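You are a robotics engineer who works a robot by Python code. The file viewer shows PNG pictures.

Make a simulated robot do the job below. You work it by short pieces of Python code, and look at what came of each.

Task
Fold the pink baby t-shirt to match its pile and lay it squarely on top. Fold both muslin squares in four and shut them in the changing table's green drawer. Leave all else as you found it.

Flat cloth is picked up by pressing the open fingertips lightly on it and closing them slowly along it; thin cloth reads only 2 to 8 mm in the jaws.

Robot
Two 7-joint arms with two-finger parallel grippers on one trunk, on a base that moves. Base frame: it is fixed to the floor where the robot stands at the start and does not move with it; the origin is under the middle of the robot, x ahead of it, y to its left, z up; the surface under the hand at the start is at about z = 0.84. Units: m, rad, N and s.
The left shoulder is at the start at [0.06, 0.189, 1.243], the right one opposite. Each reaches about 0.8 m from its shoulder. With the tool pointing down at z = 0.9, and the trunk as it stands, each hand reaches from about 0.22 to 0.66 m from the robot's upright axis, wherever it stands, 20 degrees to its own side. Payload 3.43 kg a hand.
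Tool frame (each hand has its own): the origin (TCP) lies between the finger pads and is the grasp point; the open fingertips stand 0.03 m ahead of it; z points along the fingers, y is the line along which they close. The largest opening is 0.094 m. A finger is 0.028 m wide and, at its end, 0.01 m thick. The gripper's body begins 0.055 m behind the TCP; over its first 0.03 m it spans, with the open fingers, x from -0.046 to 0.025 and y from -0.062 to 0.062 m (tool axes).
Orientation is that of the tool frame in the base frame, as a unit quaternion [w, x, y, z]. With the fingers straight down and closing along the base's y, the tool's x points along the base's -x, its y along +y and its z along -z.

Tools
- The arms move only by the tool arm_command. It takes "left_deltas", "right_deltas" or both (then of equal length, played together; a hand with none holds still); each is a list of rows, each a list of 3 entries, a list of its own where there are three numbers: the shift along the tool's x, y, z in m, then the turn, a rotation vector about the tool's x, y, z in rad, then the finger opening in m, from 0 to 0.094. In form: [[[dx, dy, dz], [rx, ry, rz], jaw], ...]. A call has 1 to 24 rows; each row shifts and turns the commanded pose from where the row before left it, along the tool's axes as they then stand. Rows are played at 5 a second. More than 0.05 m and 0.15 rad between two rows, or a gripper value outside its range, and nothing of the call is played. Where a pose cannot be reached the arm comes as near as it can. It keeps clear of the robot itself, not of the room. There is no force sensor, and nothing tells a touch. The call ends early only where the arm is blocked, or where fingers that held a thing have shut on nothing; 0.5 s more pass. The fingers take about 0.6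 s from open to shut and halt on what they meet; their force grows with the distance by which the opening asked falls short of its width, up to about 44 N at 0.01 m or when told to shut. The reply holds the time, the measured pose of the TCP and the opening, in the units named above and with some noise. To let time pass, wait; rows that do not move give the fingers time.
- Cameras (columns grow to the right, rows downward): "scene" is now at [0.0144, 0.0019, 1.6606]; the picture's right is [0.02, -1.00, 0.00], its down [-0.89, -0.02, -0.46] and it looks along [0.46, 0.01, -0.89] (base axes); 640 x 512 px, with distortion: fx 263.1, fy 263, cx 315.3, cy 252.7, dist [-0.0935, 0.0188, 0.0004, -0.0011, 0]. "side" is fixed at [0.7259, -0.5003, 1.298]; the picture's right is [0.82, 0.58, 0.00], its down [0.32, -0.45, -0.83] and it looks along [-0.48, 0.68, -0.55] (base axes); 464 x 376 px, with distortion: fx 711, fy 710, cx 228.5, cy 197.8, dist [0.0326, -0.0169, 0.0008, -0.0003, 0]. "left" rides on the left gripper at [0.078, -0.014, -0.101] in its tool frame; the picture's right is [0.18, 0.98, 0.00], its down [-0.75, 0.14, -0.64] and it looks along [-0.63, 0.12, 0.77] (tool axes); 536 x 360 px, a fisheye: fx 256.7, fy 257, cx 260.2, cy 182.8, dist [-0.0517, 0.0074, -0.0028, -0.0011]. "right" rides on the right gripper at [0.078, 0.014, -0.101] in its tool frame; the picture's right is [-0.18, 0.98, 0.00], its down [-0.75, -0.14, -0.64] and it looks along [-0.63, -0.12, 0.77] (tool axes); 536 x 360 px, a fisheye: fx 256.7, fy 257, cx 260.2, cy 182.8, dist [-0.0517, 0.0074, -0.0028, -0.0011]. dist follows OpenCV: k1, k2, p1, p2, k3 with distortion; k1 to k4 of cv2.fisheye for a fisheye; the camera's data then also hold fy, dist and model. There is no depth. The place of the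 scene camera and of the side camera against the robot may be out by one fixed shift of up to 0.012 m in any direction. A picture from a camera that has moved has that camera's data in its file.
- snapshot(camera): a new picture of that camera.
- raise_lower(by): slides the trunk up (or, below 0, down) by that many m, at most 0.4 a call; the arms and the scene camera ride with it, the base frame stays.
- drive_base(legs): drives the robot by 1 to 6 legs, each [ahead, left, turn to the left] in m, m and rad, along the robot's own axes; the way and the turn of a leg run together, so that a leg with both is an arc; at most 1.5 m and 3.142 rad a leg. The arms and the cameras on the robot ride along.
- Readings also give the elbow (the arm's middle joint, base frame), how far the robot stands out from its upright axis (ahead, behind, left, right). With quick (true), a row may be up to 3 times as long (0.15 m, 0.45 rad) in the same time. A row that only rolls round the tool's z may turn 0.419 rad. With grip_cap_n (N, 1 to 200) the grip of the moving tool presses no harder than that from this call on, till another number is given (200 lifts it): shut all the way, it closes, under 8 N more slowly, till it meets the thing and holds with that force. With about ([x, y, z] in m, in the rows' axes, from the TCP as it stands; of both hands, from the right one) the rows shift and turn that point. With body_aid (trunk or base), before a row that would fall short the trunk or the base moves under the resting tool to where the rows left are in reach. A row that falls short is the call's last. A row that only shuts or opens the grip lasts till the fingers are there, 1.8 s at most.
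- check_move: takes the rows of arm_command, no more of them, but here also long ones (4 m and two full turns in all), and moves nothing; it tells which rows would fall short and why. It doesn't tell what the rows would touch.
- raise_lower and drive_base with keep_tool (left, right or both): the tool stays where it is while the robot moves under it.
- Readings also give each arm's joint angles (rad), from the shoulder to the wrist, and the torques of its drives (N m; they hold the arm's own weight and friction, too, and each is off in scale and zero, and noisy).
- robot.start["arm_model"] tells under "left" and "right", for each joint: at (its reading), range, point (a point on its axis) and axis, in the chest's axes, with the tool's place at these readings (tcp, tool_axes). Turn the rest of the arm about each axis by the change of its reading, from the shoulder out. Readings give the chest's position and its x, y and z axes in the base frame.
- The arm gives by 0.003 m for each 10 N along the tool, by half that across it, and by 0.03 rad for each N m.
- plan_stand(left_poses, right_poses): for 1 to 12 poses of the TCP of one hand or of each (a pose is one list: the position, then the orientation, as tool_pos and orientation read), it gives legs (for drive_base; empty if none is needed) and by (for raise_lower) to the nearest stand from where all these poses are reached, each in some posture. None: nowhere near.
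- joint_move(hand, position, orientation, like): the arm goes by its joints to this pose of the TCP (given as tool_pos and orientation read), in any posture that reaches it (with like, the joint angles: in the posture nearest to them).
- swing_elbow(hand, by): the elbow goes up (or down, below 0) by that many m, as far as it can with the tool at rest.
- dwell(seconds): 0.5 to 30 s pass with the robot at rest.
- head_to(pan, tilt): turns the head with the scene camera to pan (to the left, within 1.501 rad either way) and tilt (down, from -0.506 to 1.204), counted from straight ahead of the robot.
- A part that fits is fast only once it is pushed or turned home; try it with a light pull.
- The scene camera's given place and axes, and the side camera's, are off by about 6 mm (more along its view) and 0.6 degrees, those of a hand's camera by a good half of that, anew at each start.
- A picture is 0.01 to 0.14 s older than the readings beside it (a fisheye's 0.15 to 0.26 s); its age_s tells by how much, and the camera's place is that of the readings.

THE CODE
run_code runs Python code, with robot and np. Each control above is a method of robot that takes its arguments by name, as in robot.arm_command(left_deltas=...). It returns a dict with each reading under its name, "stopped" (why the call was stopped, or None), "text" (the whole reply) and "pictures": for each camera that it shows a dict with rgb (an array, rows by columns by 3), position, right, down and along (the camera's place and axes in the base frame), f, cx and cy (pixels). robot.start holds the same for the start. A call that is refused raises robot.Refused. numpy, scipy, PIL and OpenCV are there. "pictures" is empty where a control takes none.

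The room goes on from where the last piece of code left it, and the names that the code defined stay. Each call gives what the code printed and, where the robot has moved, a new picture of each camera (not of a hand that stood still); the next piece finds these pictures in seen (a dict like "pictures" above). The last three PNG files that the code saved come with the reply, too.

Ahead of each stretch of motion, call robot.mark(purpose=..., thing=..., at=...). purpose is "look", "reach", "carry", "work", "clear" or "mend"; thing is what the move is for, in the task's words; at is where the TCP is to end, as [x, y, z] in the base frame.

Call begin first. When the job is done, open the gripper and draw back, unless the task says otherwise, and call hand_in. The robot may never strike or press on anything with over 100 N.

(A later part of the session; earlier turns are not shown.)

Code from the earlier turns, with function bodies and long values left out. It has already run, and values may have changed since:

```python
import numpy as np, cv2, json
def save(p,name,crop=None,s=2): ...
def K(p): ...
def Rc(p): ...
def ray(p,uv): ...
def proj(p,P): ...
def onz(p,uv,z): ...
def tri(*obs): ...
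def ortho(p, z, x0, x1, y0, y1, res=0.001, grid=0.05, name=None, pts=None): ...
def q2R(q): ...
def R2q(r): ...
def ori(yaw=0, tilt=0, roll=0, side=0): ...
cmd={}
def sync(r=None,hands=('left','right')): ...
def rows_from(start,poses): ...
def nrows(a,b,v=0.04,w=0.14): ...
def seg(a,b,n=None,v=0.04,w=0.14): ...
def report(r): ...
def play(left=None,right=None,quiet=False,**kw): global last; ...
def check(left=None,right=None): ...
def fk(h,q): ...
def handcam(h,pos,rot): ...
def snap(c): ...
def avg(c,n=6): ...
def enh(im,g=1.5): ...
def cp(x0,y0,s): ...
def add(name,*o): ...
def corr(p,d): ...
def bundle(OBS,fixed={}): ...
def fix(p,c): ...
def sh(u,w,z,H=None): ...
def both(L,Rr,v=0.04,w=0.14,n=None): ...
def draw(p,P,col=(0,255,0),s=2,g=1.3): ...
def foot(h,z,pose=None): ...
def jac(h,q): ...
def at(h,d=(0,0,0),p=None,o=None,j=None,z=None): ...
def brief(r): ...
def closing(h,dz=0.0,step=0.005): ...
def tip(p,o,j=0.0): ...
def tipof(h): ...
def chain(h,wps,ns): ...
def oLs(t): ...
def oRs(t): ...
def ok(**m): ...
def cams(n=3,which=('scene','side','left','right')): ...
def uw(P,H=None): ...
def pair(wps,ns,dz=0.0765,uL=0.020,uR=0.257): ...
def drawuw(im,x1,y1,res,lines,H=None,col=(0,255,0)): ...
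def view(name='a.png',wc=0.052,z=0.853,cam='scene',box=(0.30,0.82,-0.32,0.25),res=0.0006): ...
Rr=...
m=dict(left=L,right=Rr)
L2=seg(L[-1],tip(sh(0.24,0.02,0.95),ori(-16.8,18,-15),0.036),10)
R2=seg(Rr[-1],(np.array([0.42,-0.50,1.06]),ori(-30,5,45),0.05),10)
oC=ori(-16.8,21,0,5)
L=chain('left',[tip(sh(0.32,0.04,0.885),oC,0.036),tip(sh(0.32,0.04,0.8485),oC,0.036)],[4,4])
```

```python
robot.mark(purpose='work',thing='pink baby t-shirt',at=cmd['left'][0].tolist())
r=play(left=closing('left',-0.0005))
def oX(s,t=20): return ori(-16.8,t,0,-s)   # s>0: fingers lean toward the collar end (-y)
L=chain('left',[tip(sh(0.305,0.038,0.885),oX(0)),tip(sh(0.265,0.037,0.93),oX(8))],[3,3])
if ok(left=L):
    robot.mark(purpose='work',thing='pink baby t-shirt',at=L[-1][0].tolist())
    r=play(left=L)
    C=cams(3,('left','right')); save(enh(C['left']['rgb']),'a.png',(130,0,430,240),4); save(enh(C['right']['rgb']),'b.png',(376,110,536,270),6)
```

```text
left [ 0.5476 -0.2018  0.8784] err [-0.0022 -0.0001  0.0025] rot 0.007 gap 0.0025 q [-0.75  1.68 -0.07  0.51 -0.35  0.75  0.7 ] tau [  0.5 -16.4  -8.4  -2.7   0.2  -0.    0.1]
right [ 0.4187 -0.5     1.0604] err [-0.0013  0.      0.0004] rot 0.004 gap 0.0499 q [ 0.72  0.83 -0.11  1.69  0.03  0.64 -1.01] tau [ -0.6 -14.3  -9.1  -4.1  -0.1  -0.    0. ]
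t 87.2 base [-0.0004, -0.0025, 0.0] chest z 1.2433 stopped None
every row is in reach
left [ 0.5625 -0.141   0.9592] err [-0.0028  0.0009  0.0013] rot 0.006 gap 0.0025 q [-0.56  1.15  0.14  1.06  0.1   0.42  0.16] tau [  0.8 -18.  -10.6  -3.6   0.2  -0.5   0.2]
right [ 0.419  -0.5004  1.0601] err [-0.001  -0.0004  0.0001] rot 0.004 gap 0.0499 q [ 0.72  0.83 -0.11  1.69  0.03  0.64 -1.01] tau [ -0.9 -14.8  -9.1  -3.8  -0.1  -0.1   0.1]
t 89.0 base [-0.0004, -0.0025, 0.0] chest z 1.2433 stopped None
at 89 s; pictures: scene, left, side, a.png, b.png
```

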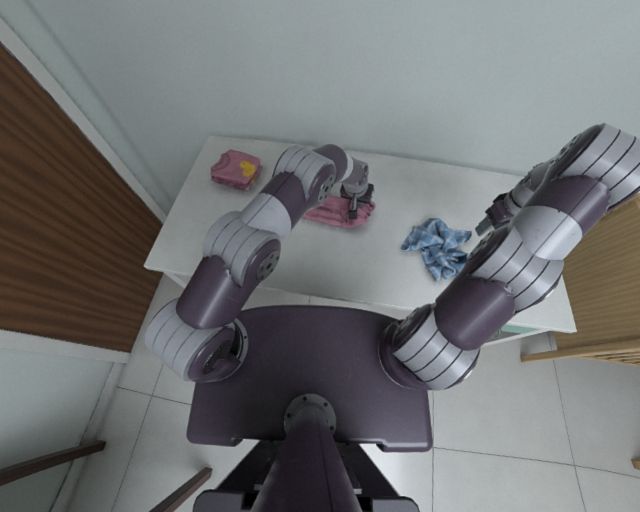

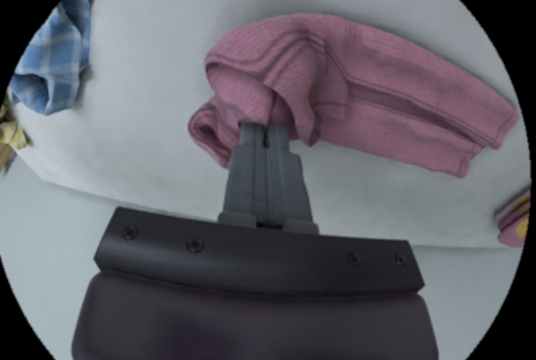

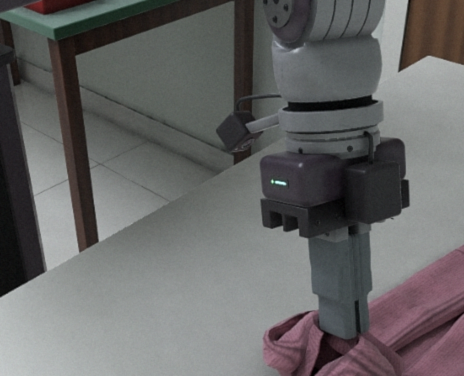

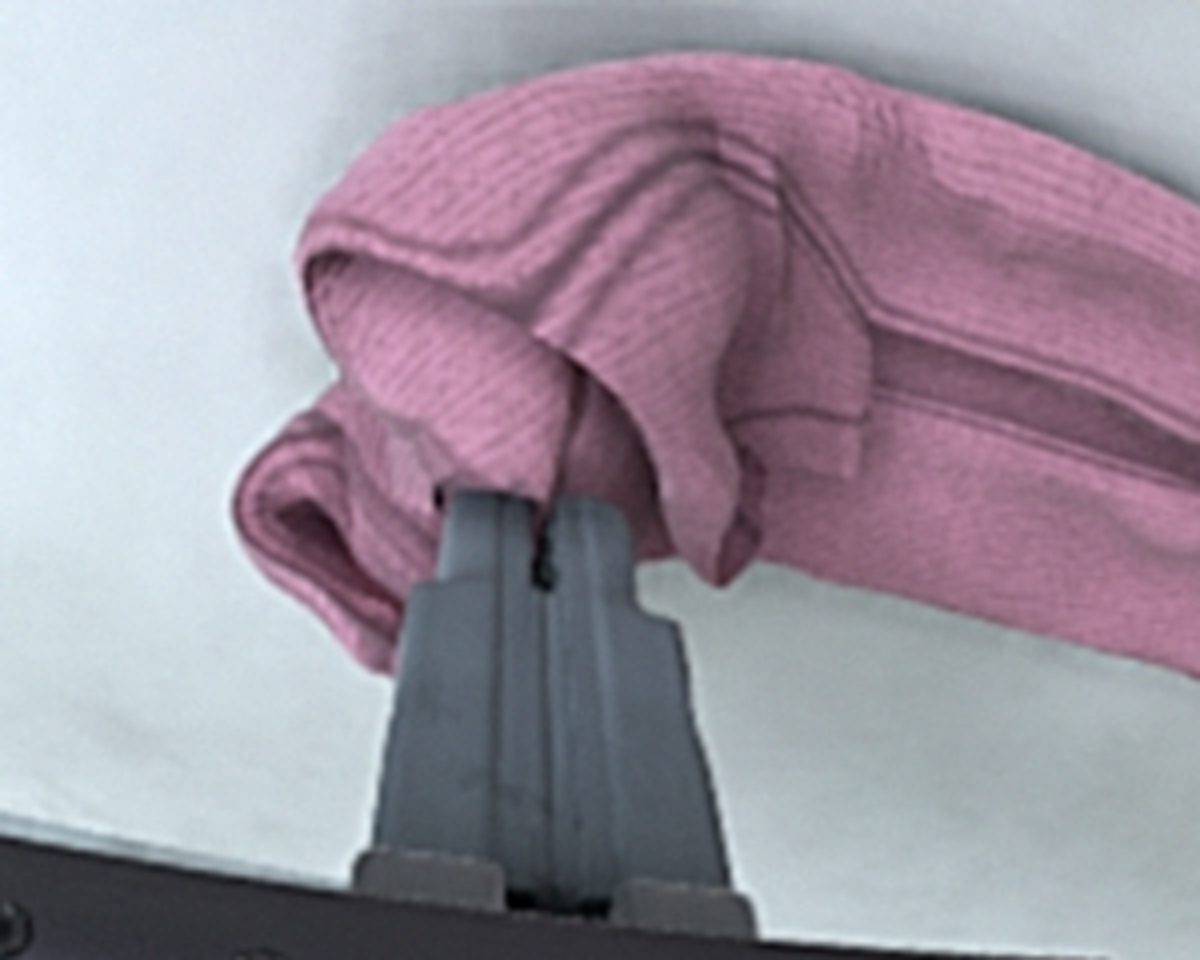

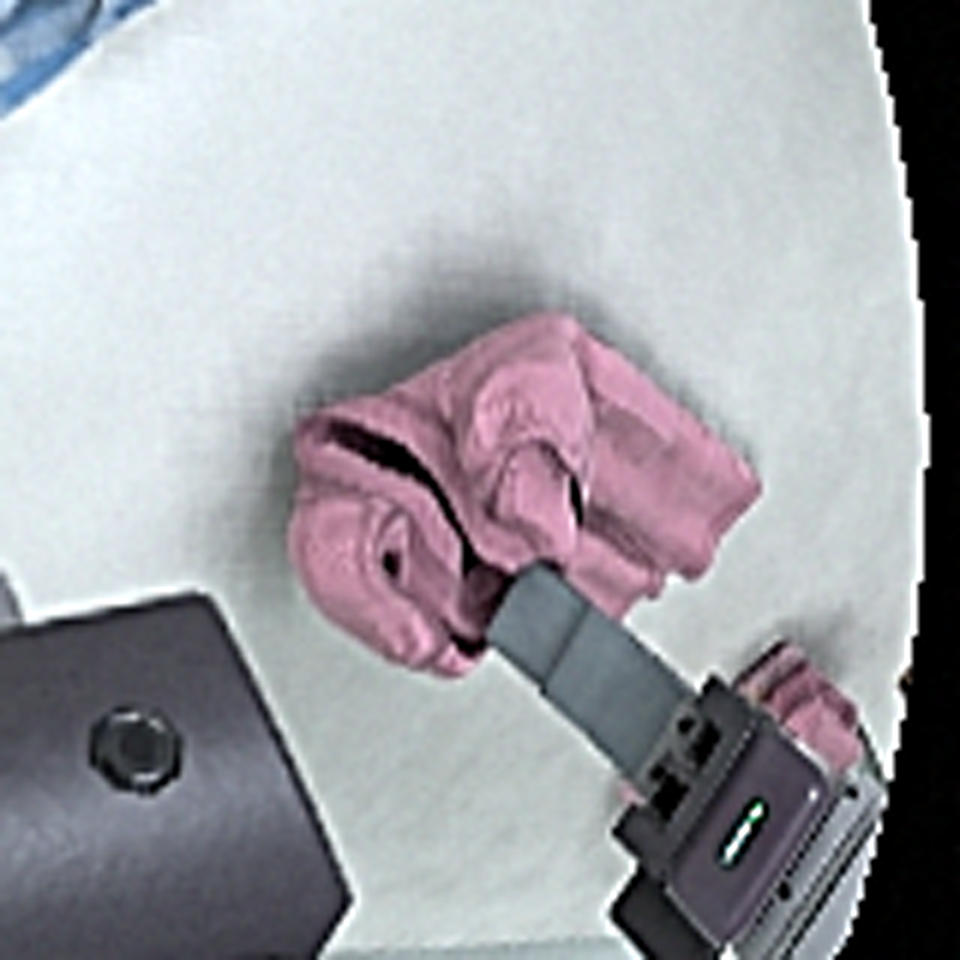

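```python
L=chain('left',[tip(sh(0.305,0.038,0.888),oX(0,21)),tip(sh(0.328,0.039,0.858),oX(-5,22))],[4,4])
if ok(left=L):
    robot.mark(purpose='mend',thing='pink baby t-shirt',at=L[-1][0].tolist())
    r=play(left=L)
    C=cams(3,('left','right')); view(cam='left',wc=0.034); save(enh(C['right']['rgb']),'b.png',(376,110,536,270),6)
```

```text
every row is in reach
left [ 0.5438 -0.209   0.8866] err [-0.0023 -0.0001  0.0009] rot 0.004 gap 0.0025 q [-0.77  1.61 -0.02  0.58 -0.39  0.7   0.75] tau [  1.1 -19.6 -10.9  -3.6   0.   -0.2   0.1]
right [ 0.4189 -0.5002  1.0602] err [-0.0011 -0.0002  0.0002] rot 0.004 gap 0.0499 q [ 0.72  0.83 -0.11  1.69  0.03  0.64 -1.01] tau [ -0.8 -14.4  -9.1  -4.   -0.1  -0.    0. ]
t 91.6 base [-0.0004, -0.0025, 0.0] chest z 1.2433 stopped None
at 92 s; pictures: scene, left, side, a.png, b.png
```

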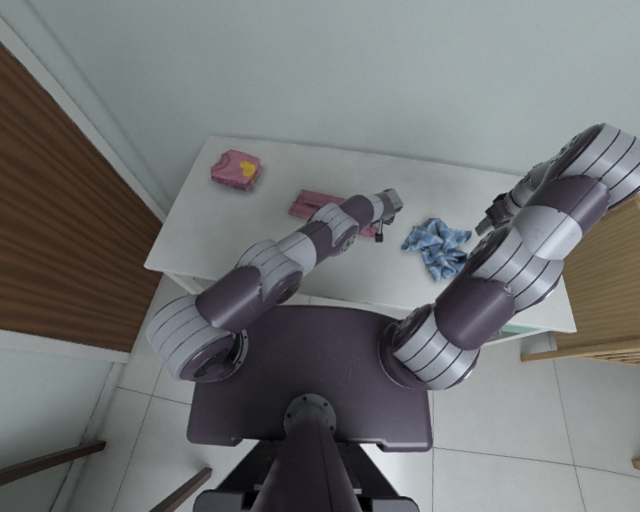

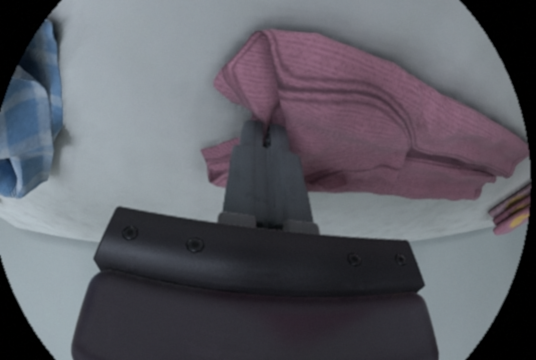

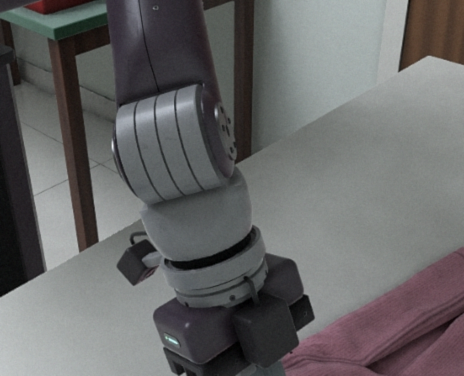

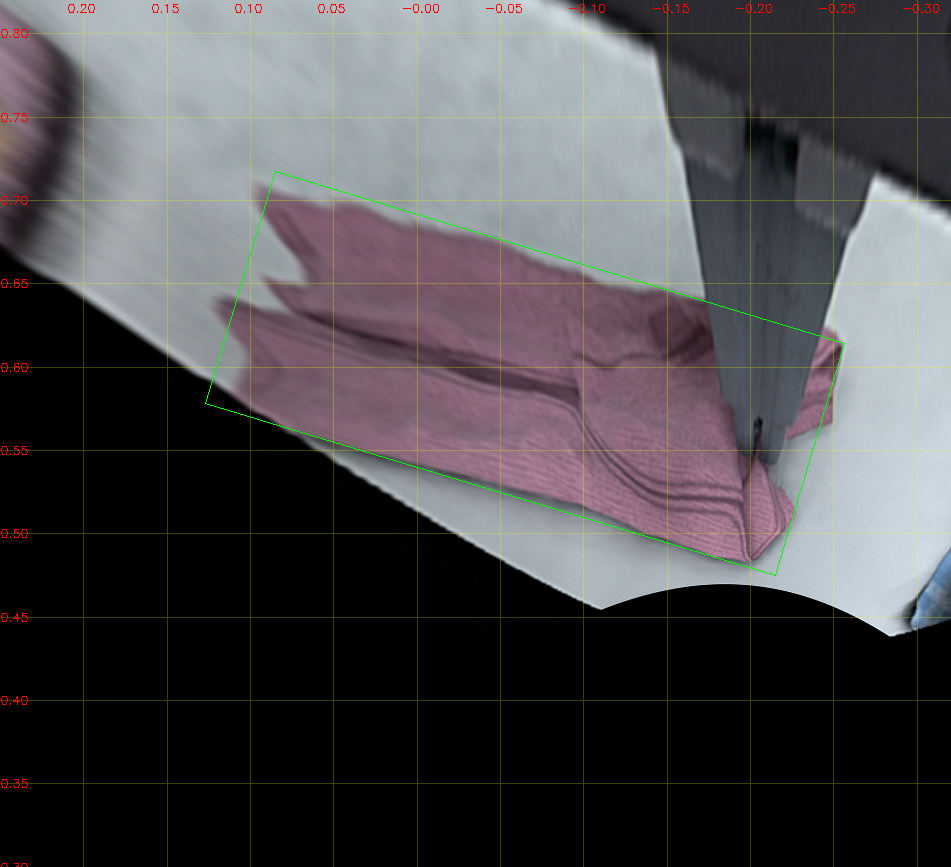

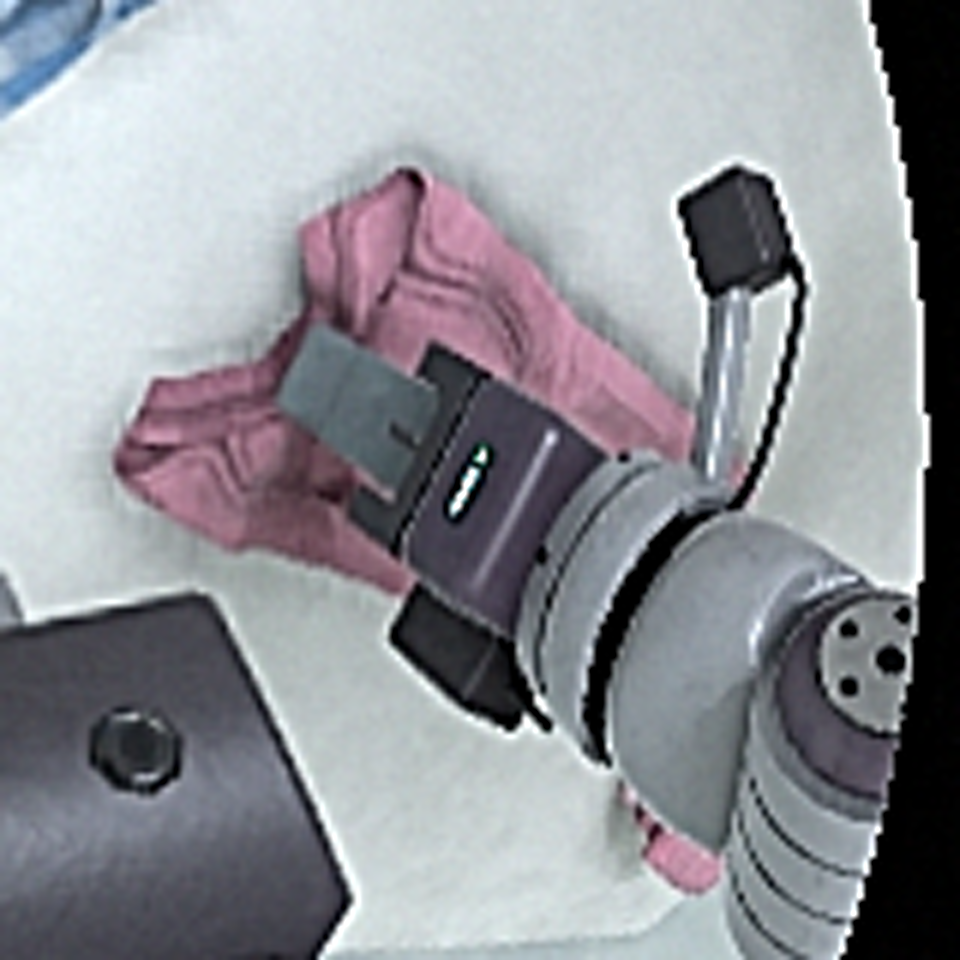

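```python
oC=ori(-16.8,22,0,5)
L=chain('left',[tip(sh(0.328,0.039,0.852),oC),tip(sh(0.328,0.039,0.852),oC,0.036),tip(sh(0.322,0.036,0.895),oC,0.036),tip(sh(0.15,0.03,0.93),ori(-16.8,14,0,0),0.04),tip(sh(0.035,0.028,0.905),ori(-15,7,0,-4),0.04)],[2,4,3,5,4])
if ok(left=L):
    robot.mark(purpose='reach',thing='pink baby t-shirt',at=L[-1][0].tolist())
    r=play(left=L)
    C=cams(3); view(wc=0.034); view('b.png',cam='left',wc=0.034); save(enh(C['right']['rgb']),'c.png',(376,110,536,270),6)
```

```text
every row is in reach
left [0.627  0.0769 0.9351] err [-0.0017  0.      0.0004] rot 0.004 gap 0.039 q [-0.16  1.32  0.06  0.85  0.12  0.79 -0.18] tau [  1.2 -18.6 -10.6  -3.8   0.2  -0.    0. ]
right [ 0.4189 -0.5002  1.0602] err [-0.0011 -0.0002  0.0002] rot 0.004 gap 0.0499 q [ 0.72  0.83 -0.11  1.69  0.03  0.64 -1.01] tau [ -0.6 -14.3  -9.1  -4.1  -0.1  -0.1   0. ]
t 96.9 base [-0.0004, -0.0025, 0.0] chest z 1.2433 stopped None
at 97 s; pictures: scene, left, side, a.png, b.png, c.png
```

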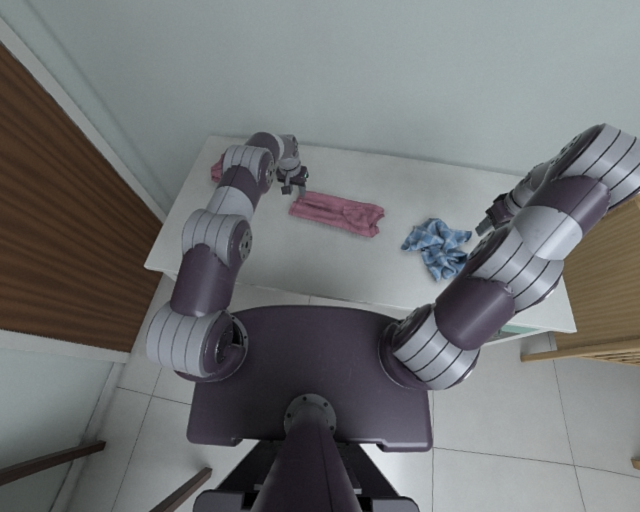

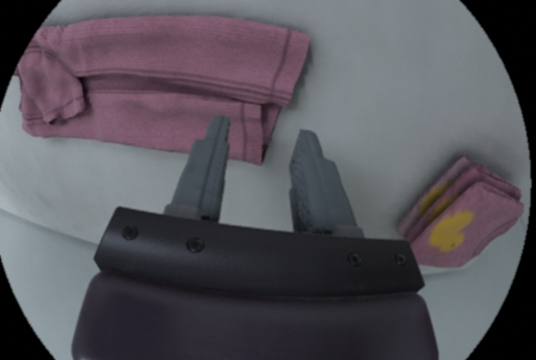

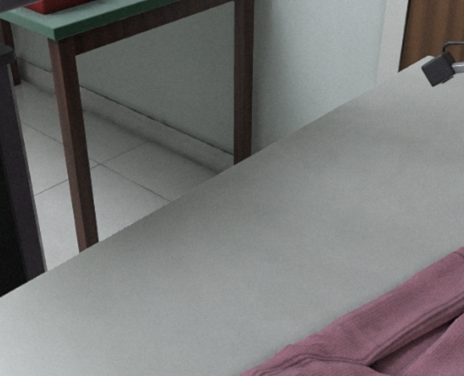

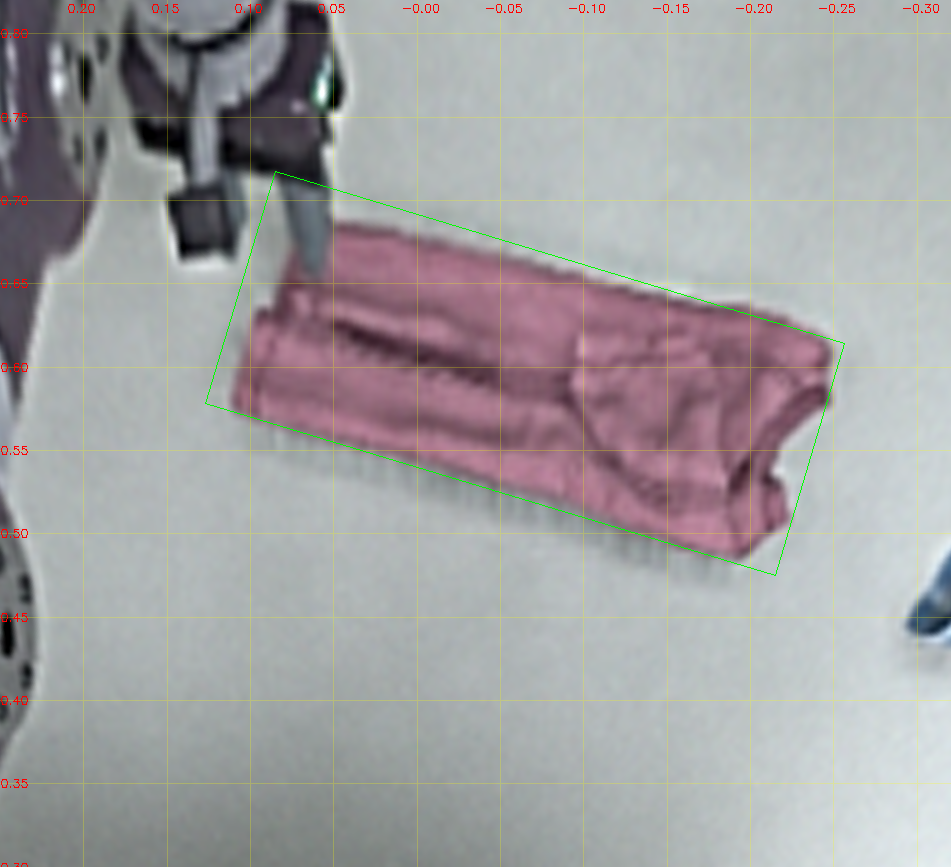

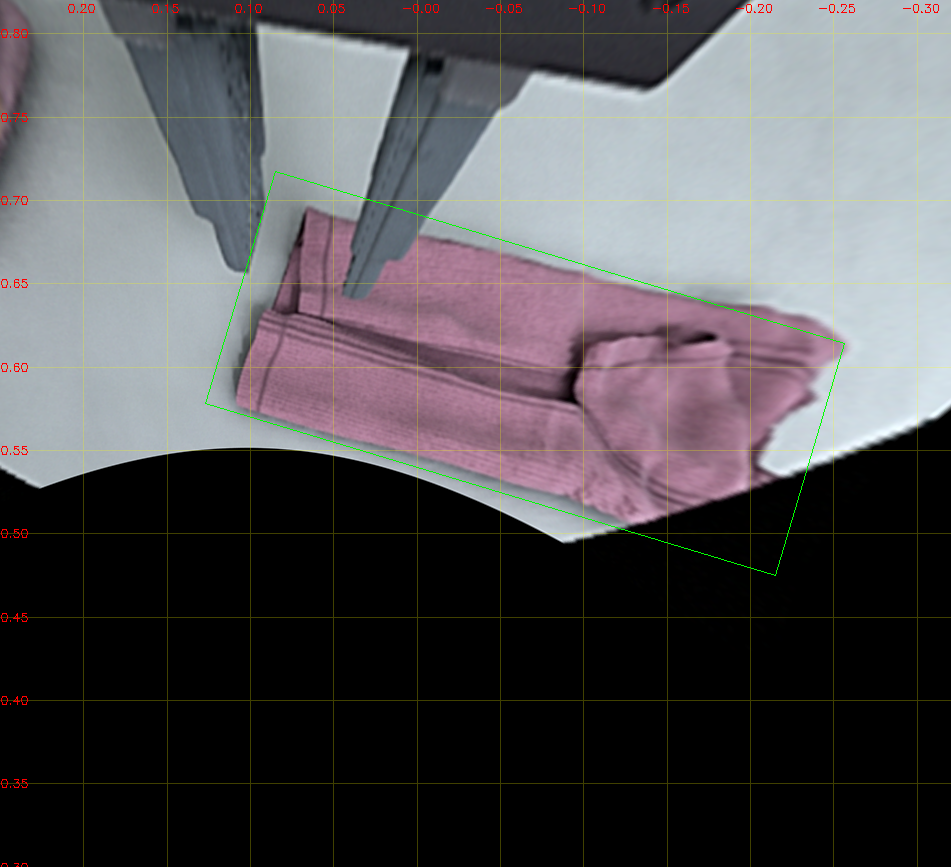

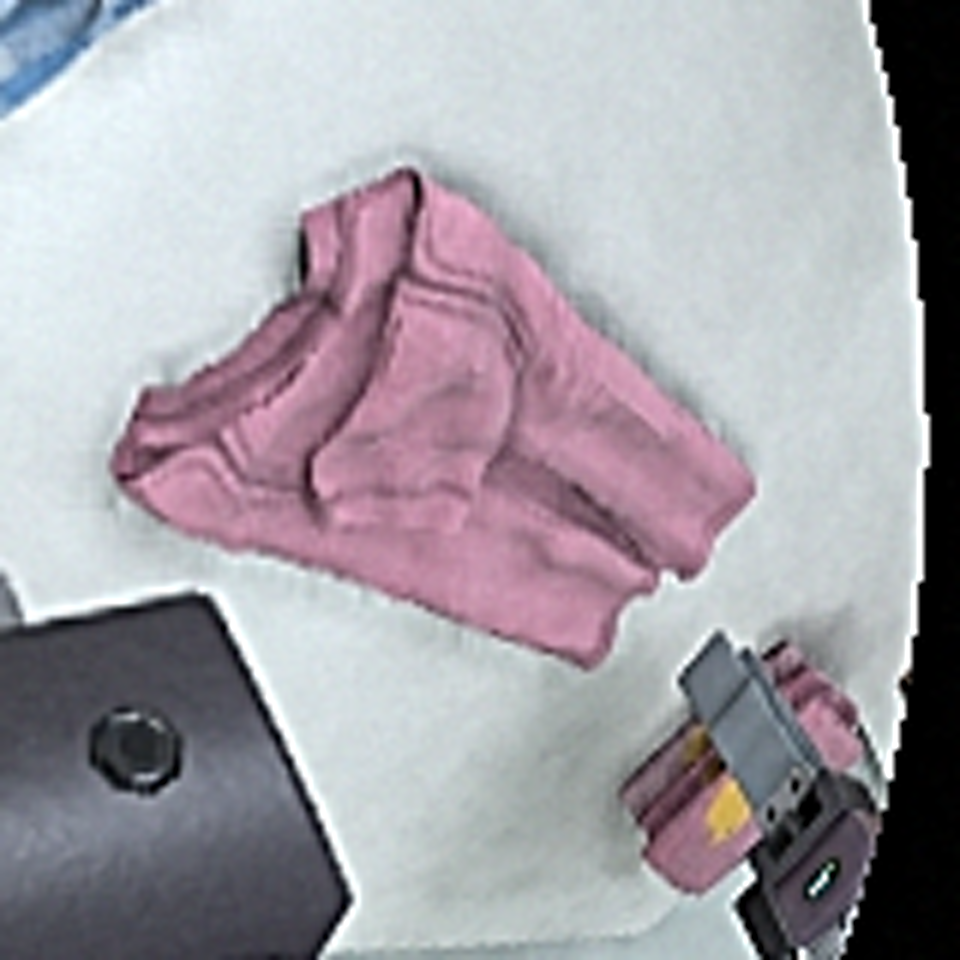

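```python
oH=ori(-15,5,0,-3)
L=chain('left',[tip(sh(0.037,0.03,0.865),oH,0.048),tip(sh(0.037,0.03,0.844),oH,0.048)],[2,3])
if ok(left=L):
    robot.mark(purpose='reach',thing='pink baby t-shirt',at=L[-1][0].tolist())
    r=play(left=L,quiet=True); brief(r)
    save(enh(avg('left',2)['rgb']),'c.png',(130,0,430,240),4)
    robot.mark(purpose='work',thing='pink baby t-shirt',at=cmd['left'][0].tolist())
    r=play(left=closing('left',0))
    L=chain('left',[tip(sh(0.045,0.03,0.875),ori(-15,7,0,0)),tip(sh(0.06,0.03,0.90),ori(-15,9,0,2))],[2,2])
    r=play(left=L)
    C=cams(3,('left','scene','right')); save(enh(C['left']['rgb']),'a.png',(130,0,430,240),4); save(enh(C['scene']['rgb'],1.3),'b.png',(260,150,400,260),7)
```

```text
every row is in reach
l z 0.8752 dz +0.0014 tau [-17.2  -9.6  -2.7] | r z 1.0604 dz +0.0004 tau [-14.1  -9.1  -4.2]
left [0.6302 0.0739 0.8762] err [-0.0007  0.0003  0.0024] rot 0.009 gap 0.0053 q [-0.17  1.61 -0.03  0.58  0.09  0.9  -0.15] tau [  1.6 -16.7  -8.6  -2.1  -0.1   0.    0.1]
right [ 0.4186 -0.5002  1.0603] err [-0.0014 -0.0002  0.0003] rot 0.004 gap 0.0499 q [ 0.72  0.84 -0.11  1.69  0.03  0.64 -1.01] tau [ -0.7 -14.6  -9.1  -4.   -0.1  -0.    0. ]
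t 106.8 base [-0.0004, -0.0025, 0.0] chest z 1.2431 stopped None
left [0.6194 0.0496 0.9298] err [-0.0022 -0.      0.0002] rot 0.004 gap 0.0053 q [-0.26  1.28  0.11  0.89 -0.05  0.7   0.03] tau [  1.2 -18.  -10.8  -3.7   0.1  -0.    0.1]
right [ 0.4188 -0.5003  1.0602] err [-0.0012 -0.0003  0.0002] rot 0.004 gap 0.0499 q [ 0.72  0.83 -0.11  1.69  0.03  0.64 -1.01] tau [ -0.8 -14.7  -9.1  -3.9  -0.1  -0.1   0. ]
t 107.9 base [-0.0004, -0.0025, 0.0] chest z 1.2431 stopped None
at 108 s; pictures: scene, left, side, c.png, a.png, b.png
```

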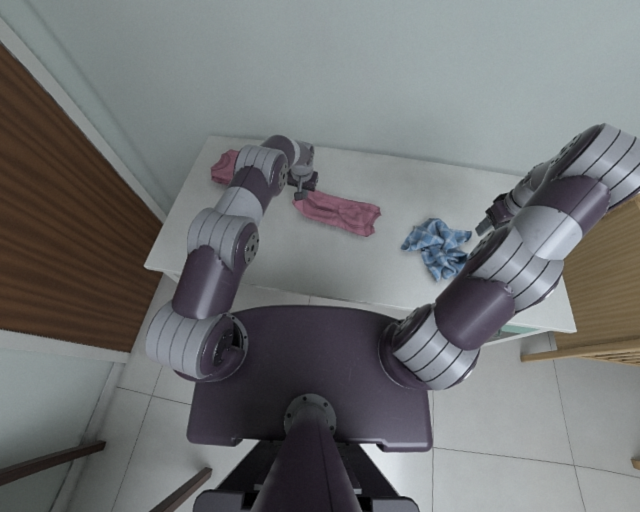

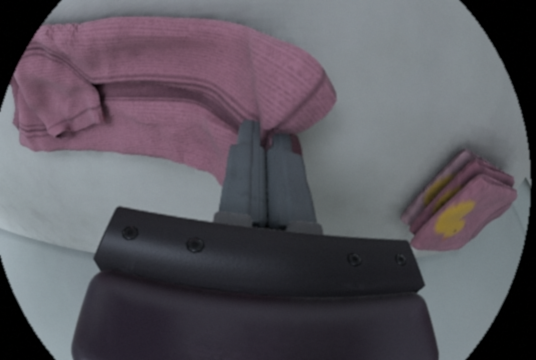

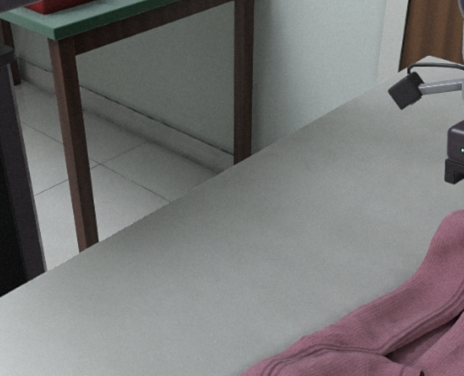

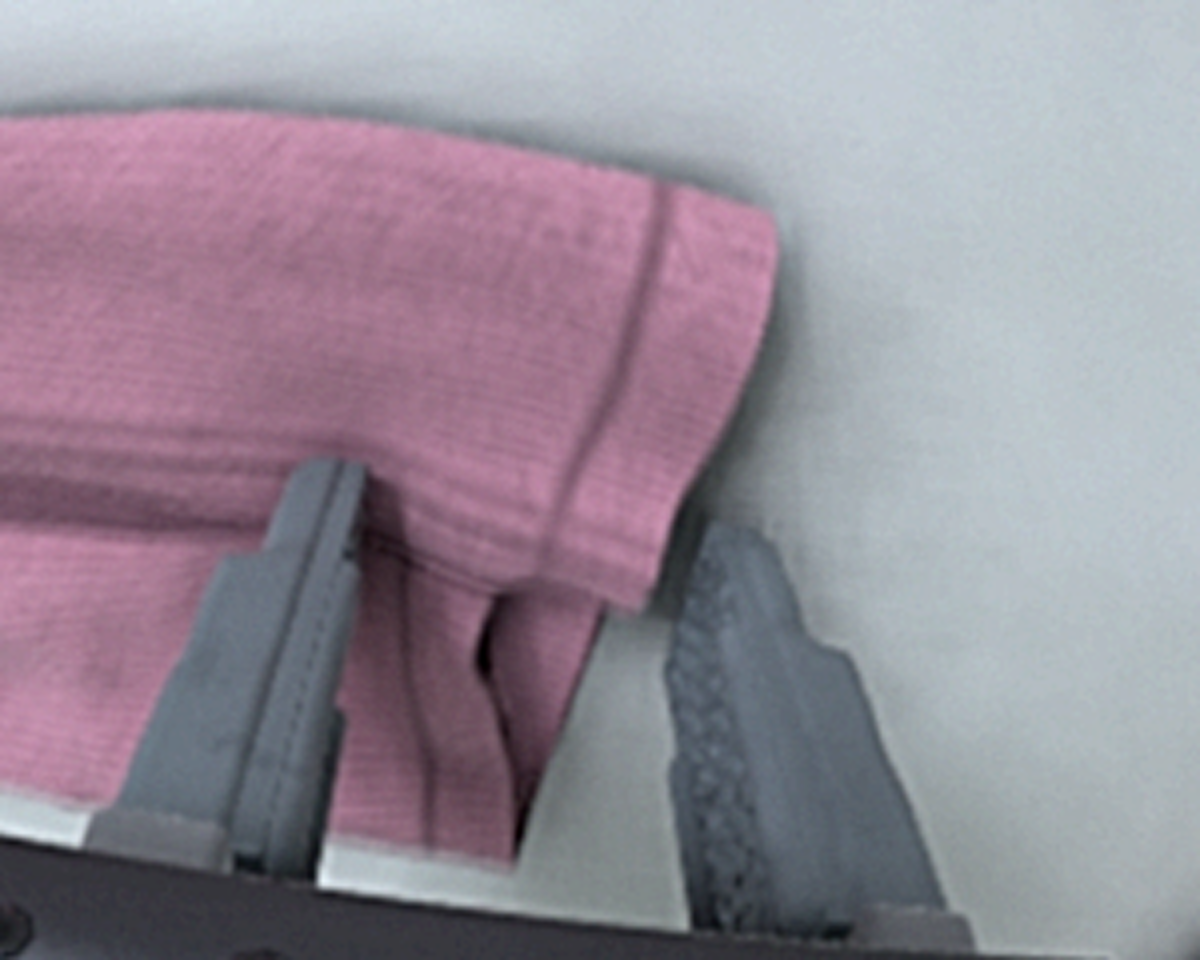

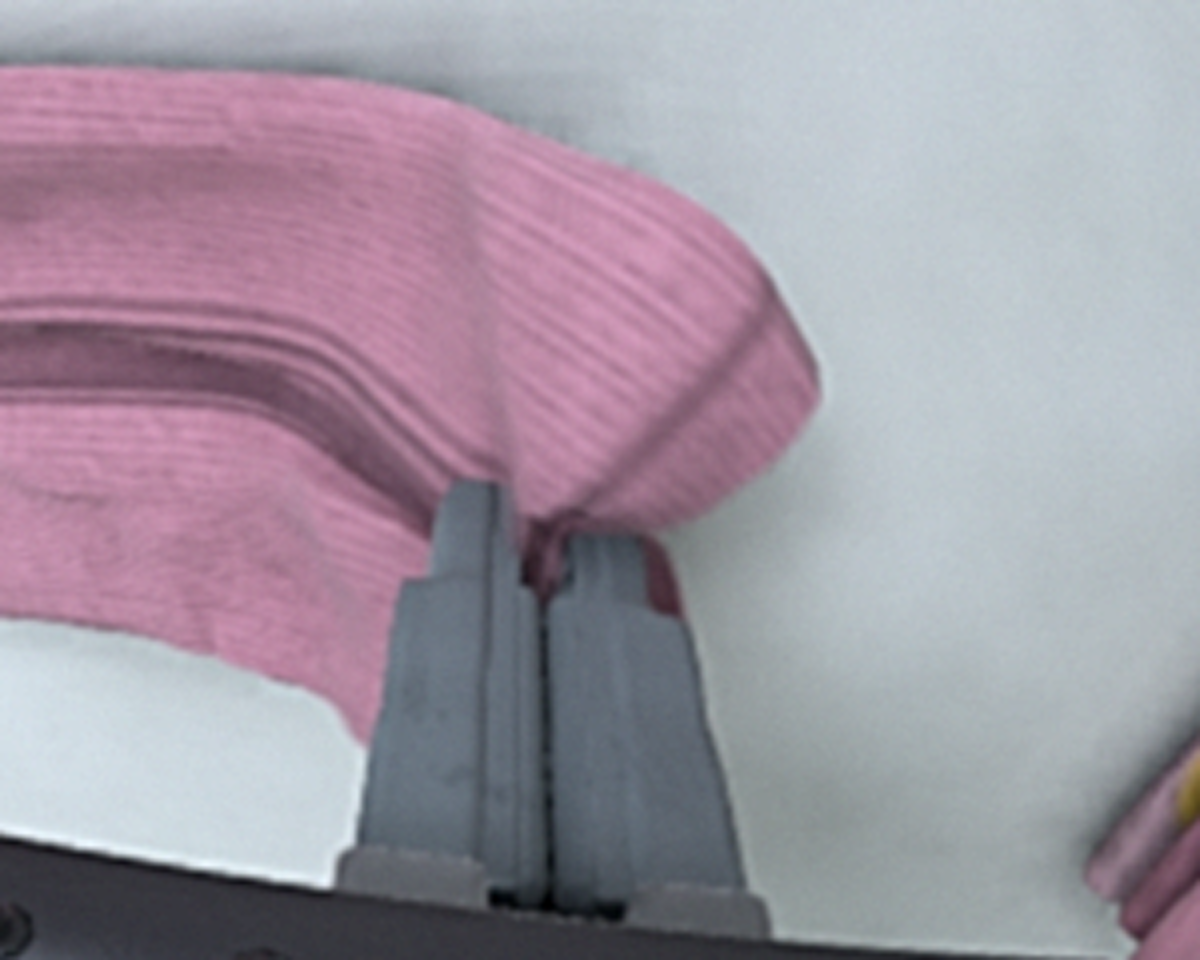

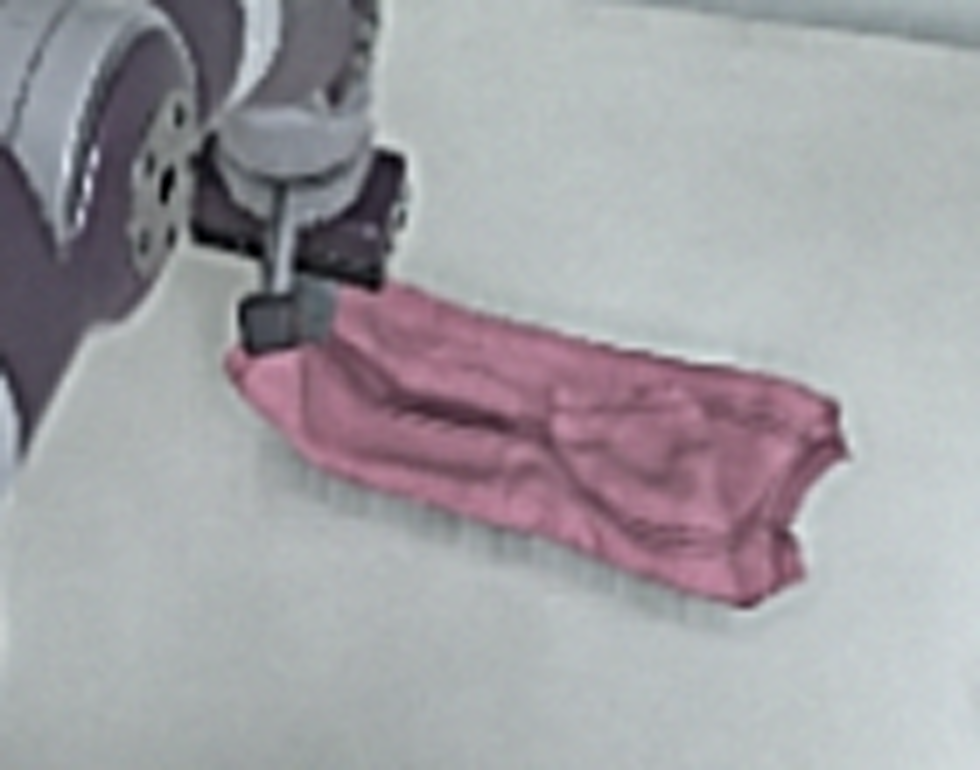

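```python
L=chain('left',[tip(sh(0.11,0.031,0.945),ori(-15,13,0,6)),tip(sh(0.17,0.033,0.96),ori(-15,18,0,11)),tip(sh(0.23,0.035,0.94),ori(-15,24,0,16)),tip(sh(0.272,0.036,0.902),ori(-15,29,0,20))],[3,3,3,3])
if ok(left=L):
    robot.mark(purpose='work',thing='pink baby t-shirt',at=L[-1][0].tolist())
    r=play(left=L)
    C=cams(3); view(cam='left',wc=0.034); save(enh(C['right']['rgb']),'b.png',(376,110,536,270),6)
```

```text
every row is in reach
left [ 0.5527 -0.1612  0.9275] err [-0.0023  0.0004  0.0008] rot 0.008 gap 0.005 q [-0.8   1.41  0.08  0.79 -0.83  0.79  1.2 ] tau [  1.2 -19.3 -10.2  -2.9  -0.2   0.2   0. ]
right [ 0.4189 -0.4999  1.0604] err [-0.0011  0.0001  0.0004] rot 0.004 gap 0.0499 q [ 0.72  0.82 -0.09  1.68  0.03  0.64 -1.01] tau [ -0.7 -14.2  -9.1  -4.2  -0.1   0.    0. ]
t 111.1 base [-0.0004, -0.0025, 0.0] chest z 1.2435 stopped None
at 111 s; pictures: scene, left, side, a.png, b.png
```

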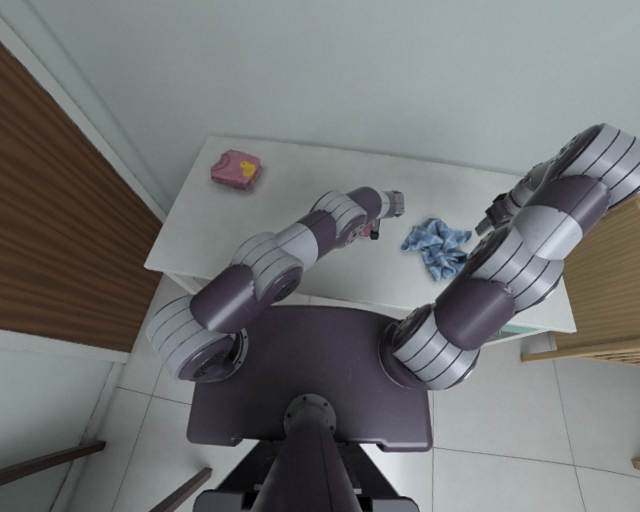

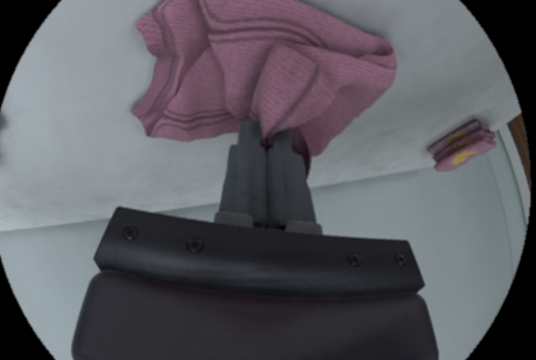

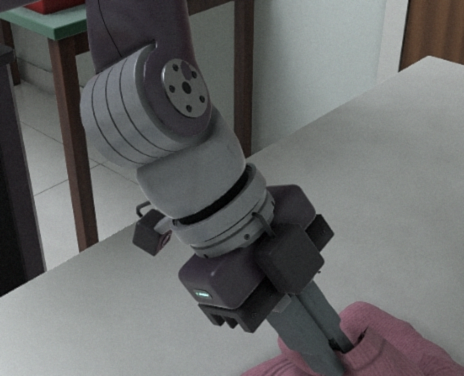

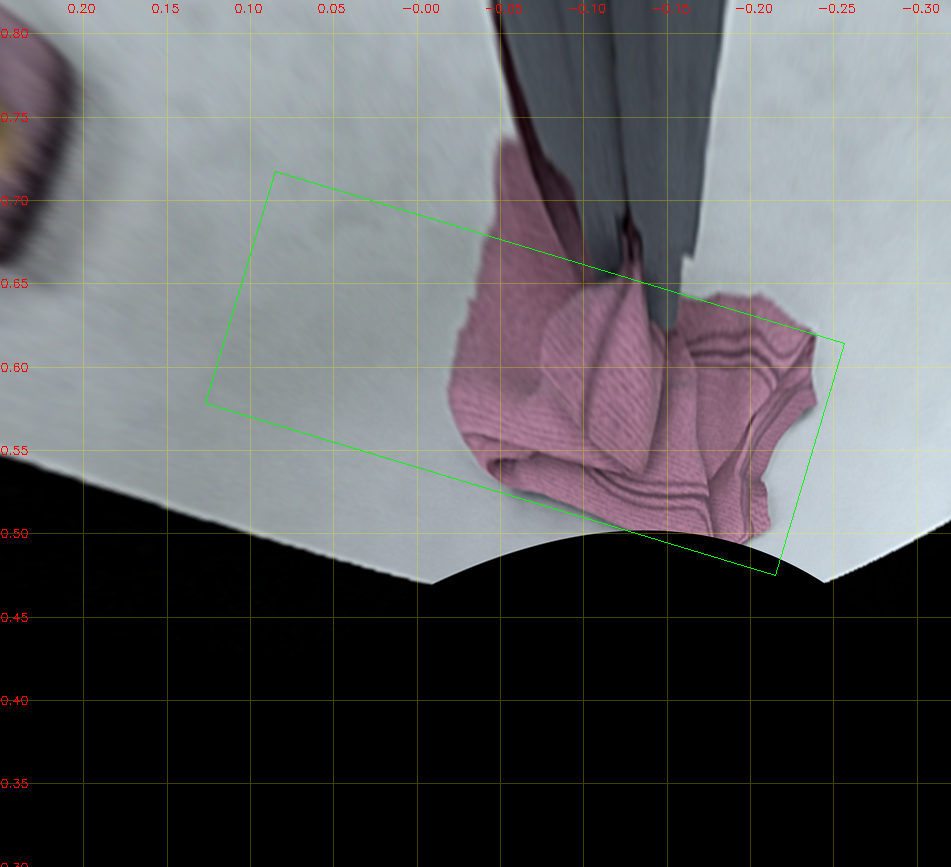

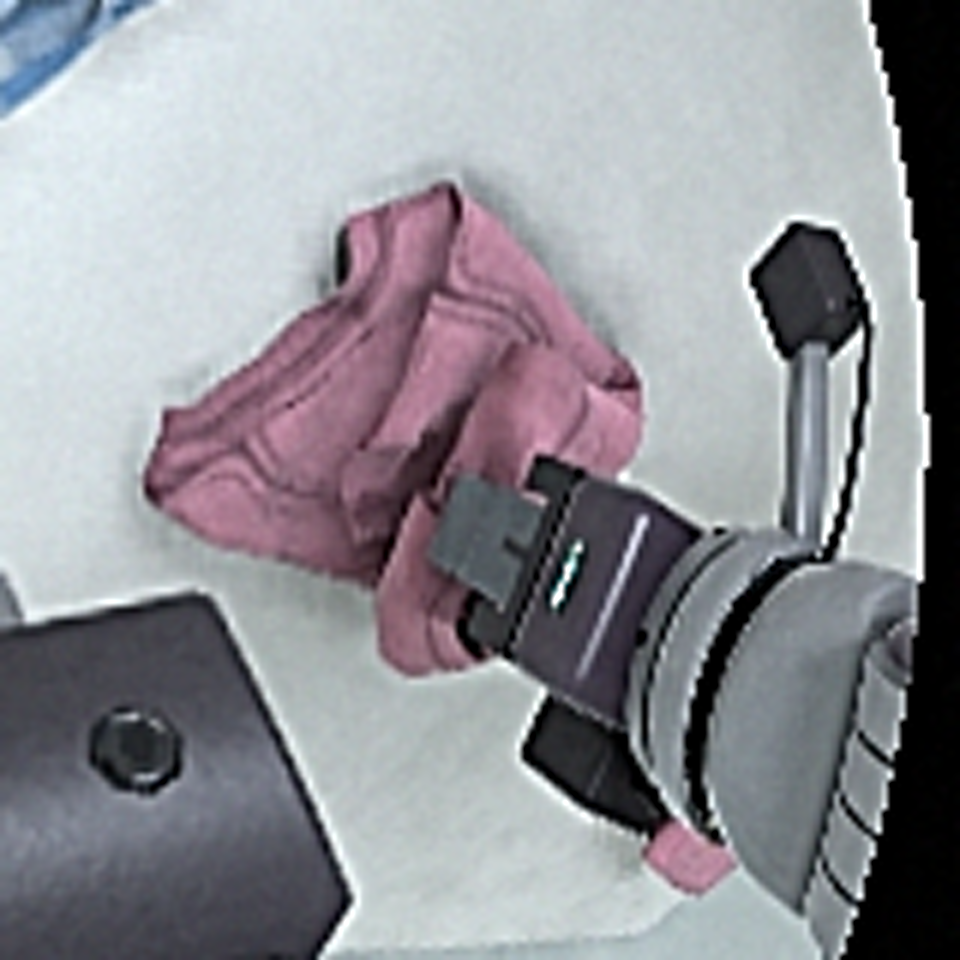

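```python
o1=ori(-15,30,0,22)
L=chain('left',[tip(sh(0.284,0.036,0.882),o1),tip(sh(0.288,0.036,0.882),o1,0.02),tip(sh(0.31,0.034,0.884),ori(-15,33,0,18),0.024),tip(sh(0.318,0.02,0.92),ori(-15,32,0,12),0.024),tip(sh(0.24,0.02,0.96),ori(-15,22,0,0),0.04),tip(sh(0.14,0.025,0.93),ori(-15,12,0,-15),0.05)],[2,2,3,2,3,4])
if ok(left=L):
    robot.mark(purpose='clear',thing='pink baby t-shirt',at=L[-1][0].tolist())
    r=play(left=L)
    C=cams(3); view(cam='left',wc=0.034,z=0.86); save(enh(C['right']['rgb']),'b.png',(376,110,536,270),6); view('c.png',wc=0.034,z=0.86)
```

```text
every row is in reach
left [ 0.5927 -0.0167  0.9597] err [-0.002  -0.0001  0.0014] rot 0.006 gap 0.0499 q [-0.27  1.17  0.09  1.09  0.47  0.62 -0.38] tau [  1.2 -18.7  -9.8  -2.8   0.3  -0.1   0.1]
right [ 0.4183 -0.5007  1.0602] err [-0.0017 -0.0007  0.0002] rot 0.004 gap 0.0499 q [ 0.72  0.83 -0.09  1.68  0.03  0.64 -1.01] tau [ -1.1 -14.4  -9.2  -4.1  -0.2  -0.    0.1]
t 115.1 base [-0.0004, -0.0025, 0.0] chest z 1.2435 stopped None
at 115 s; pictures: scene, left, side, a.png, b.png, c.png
```

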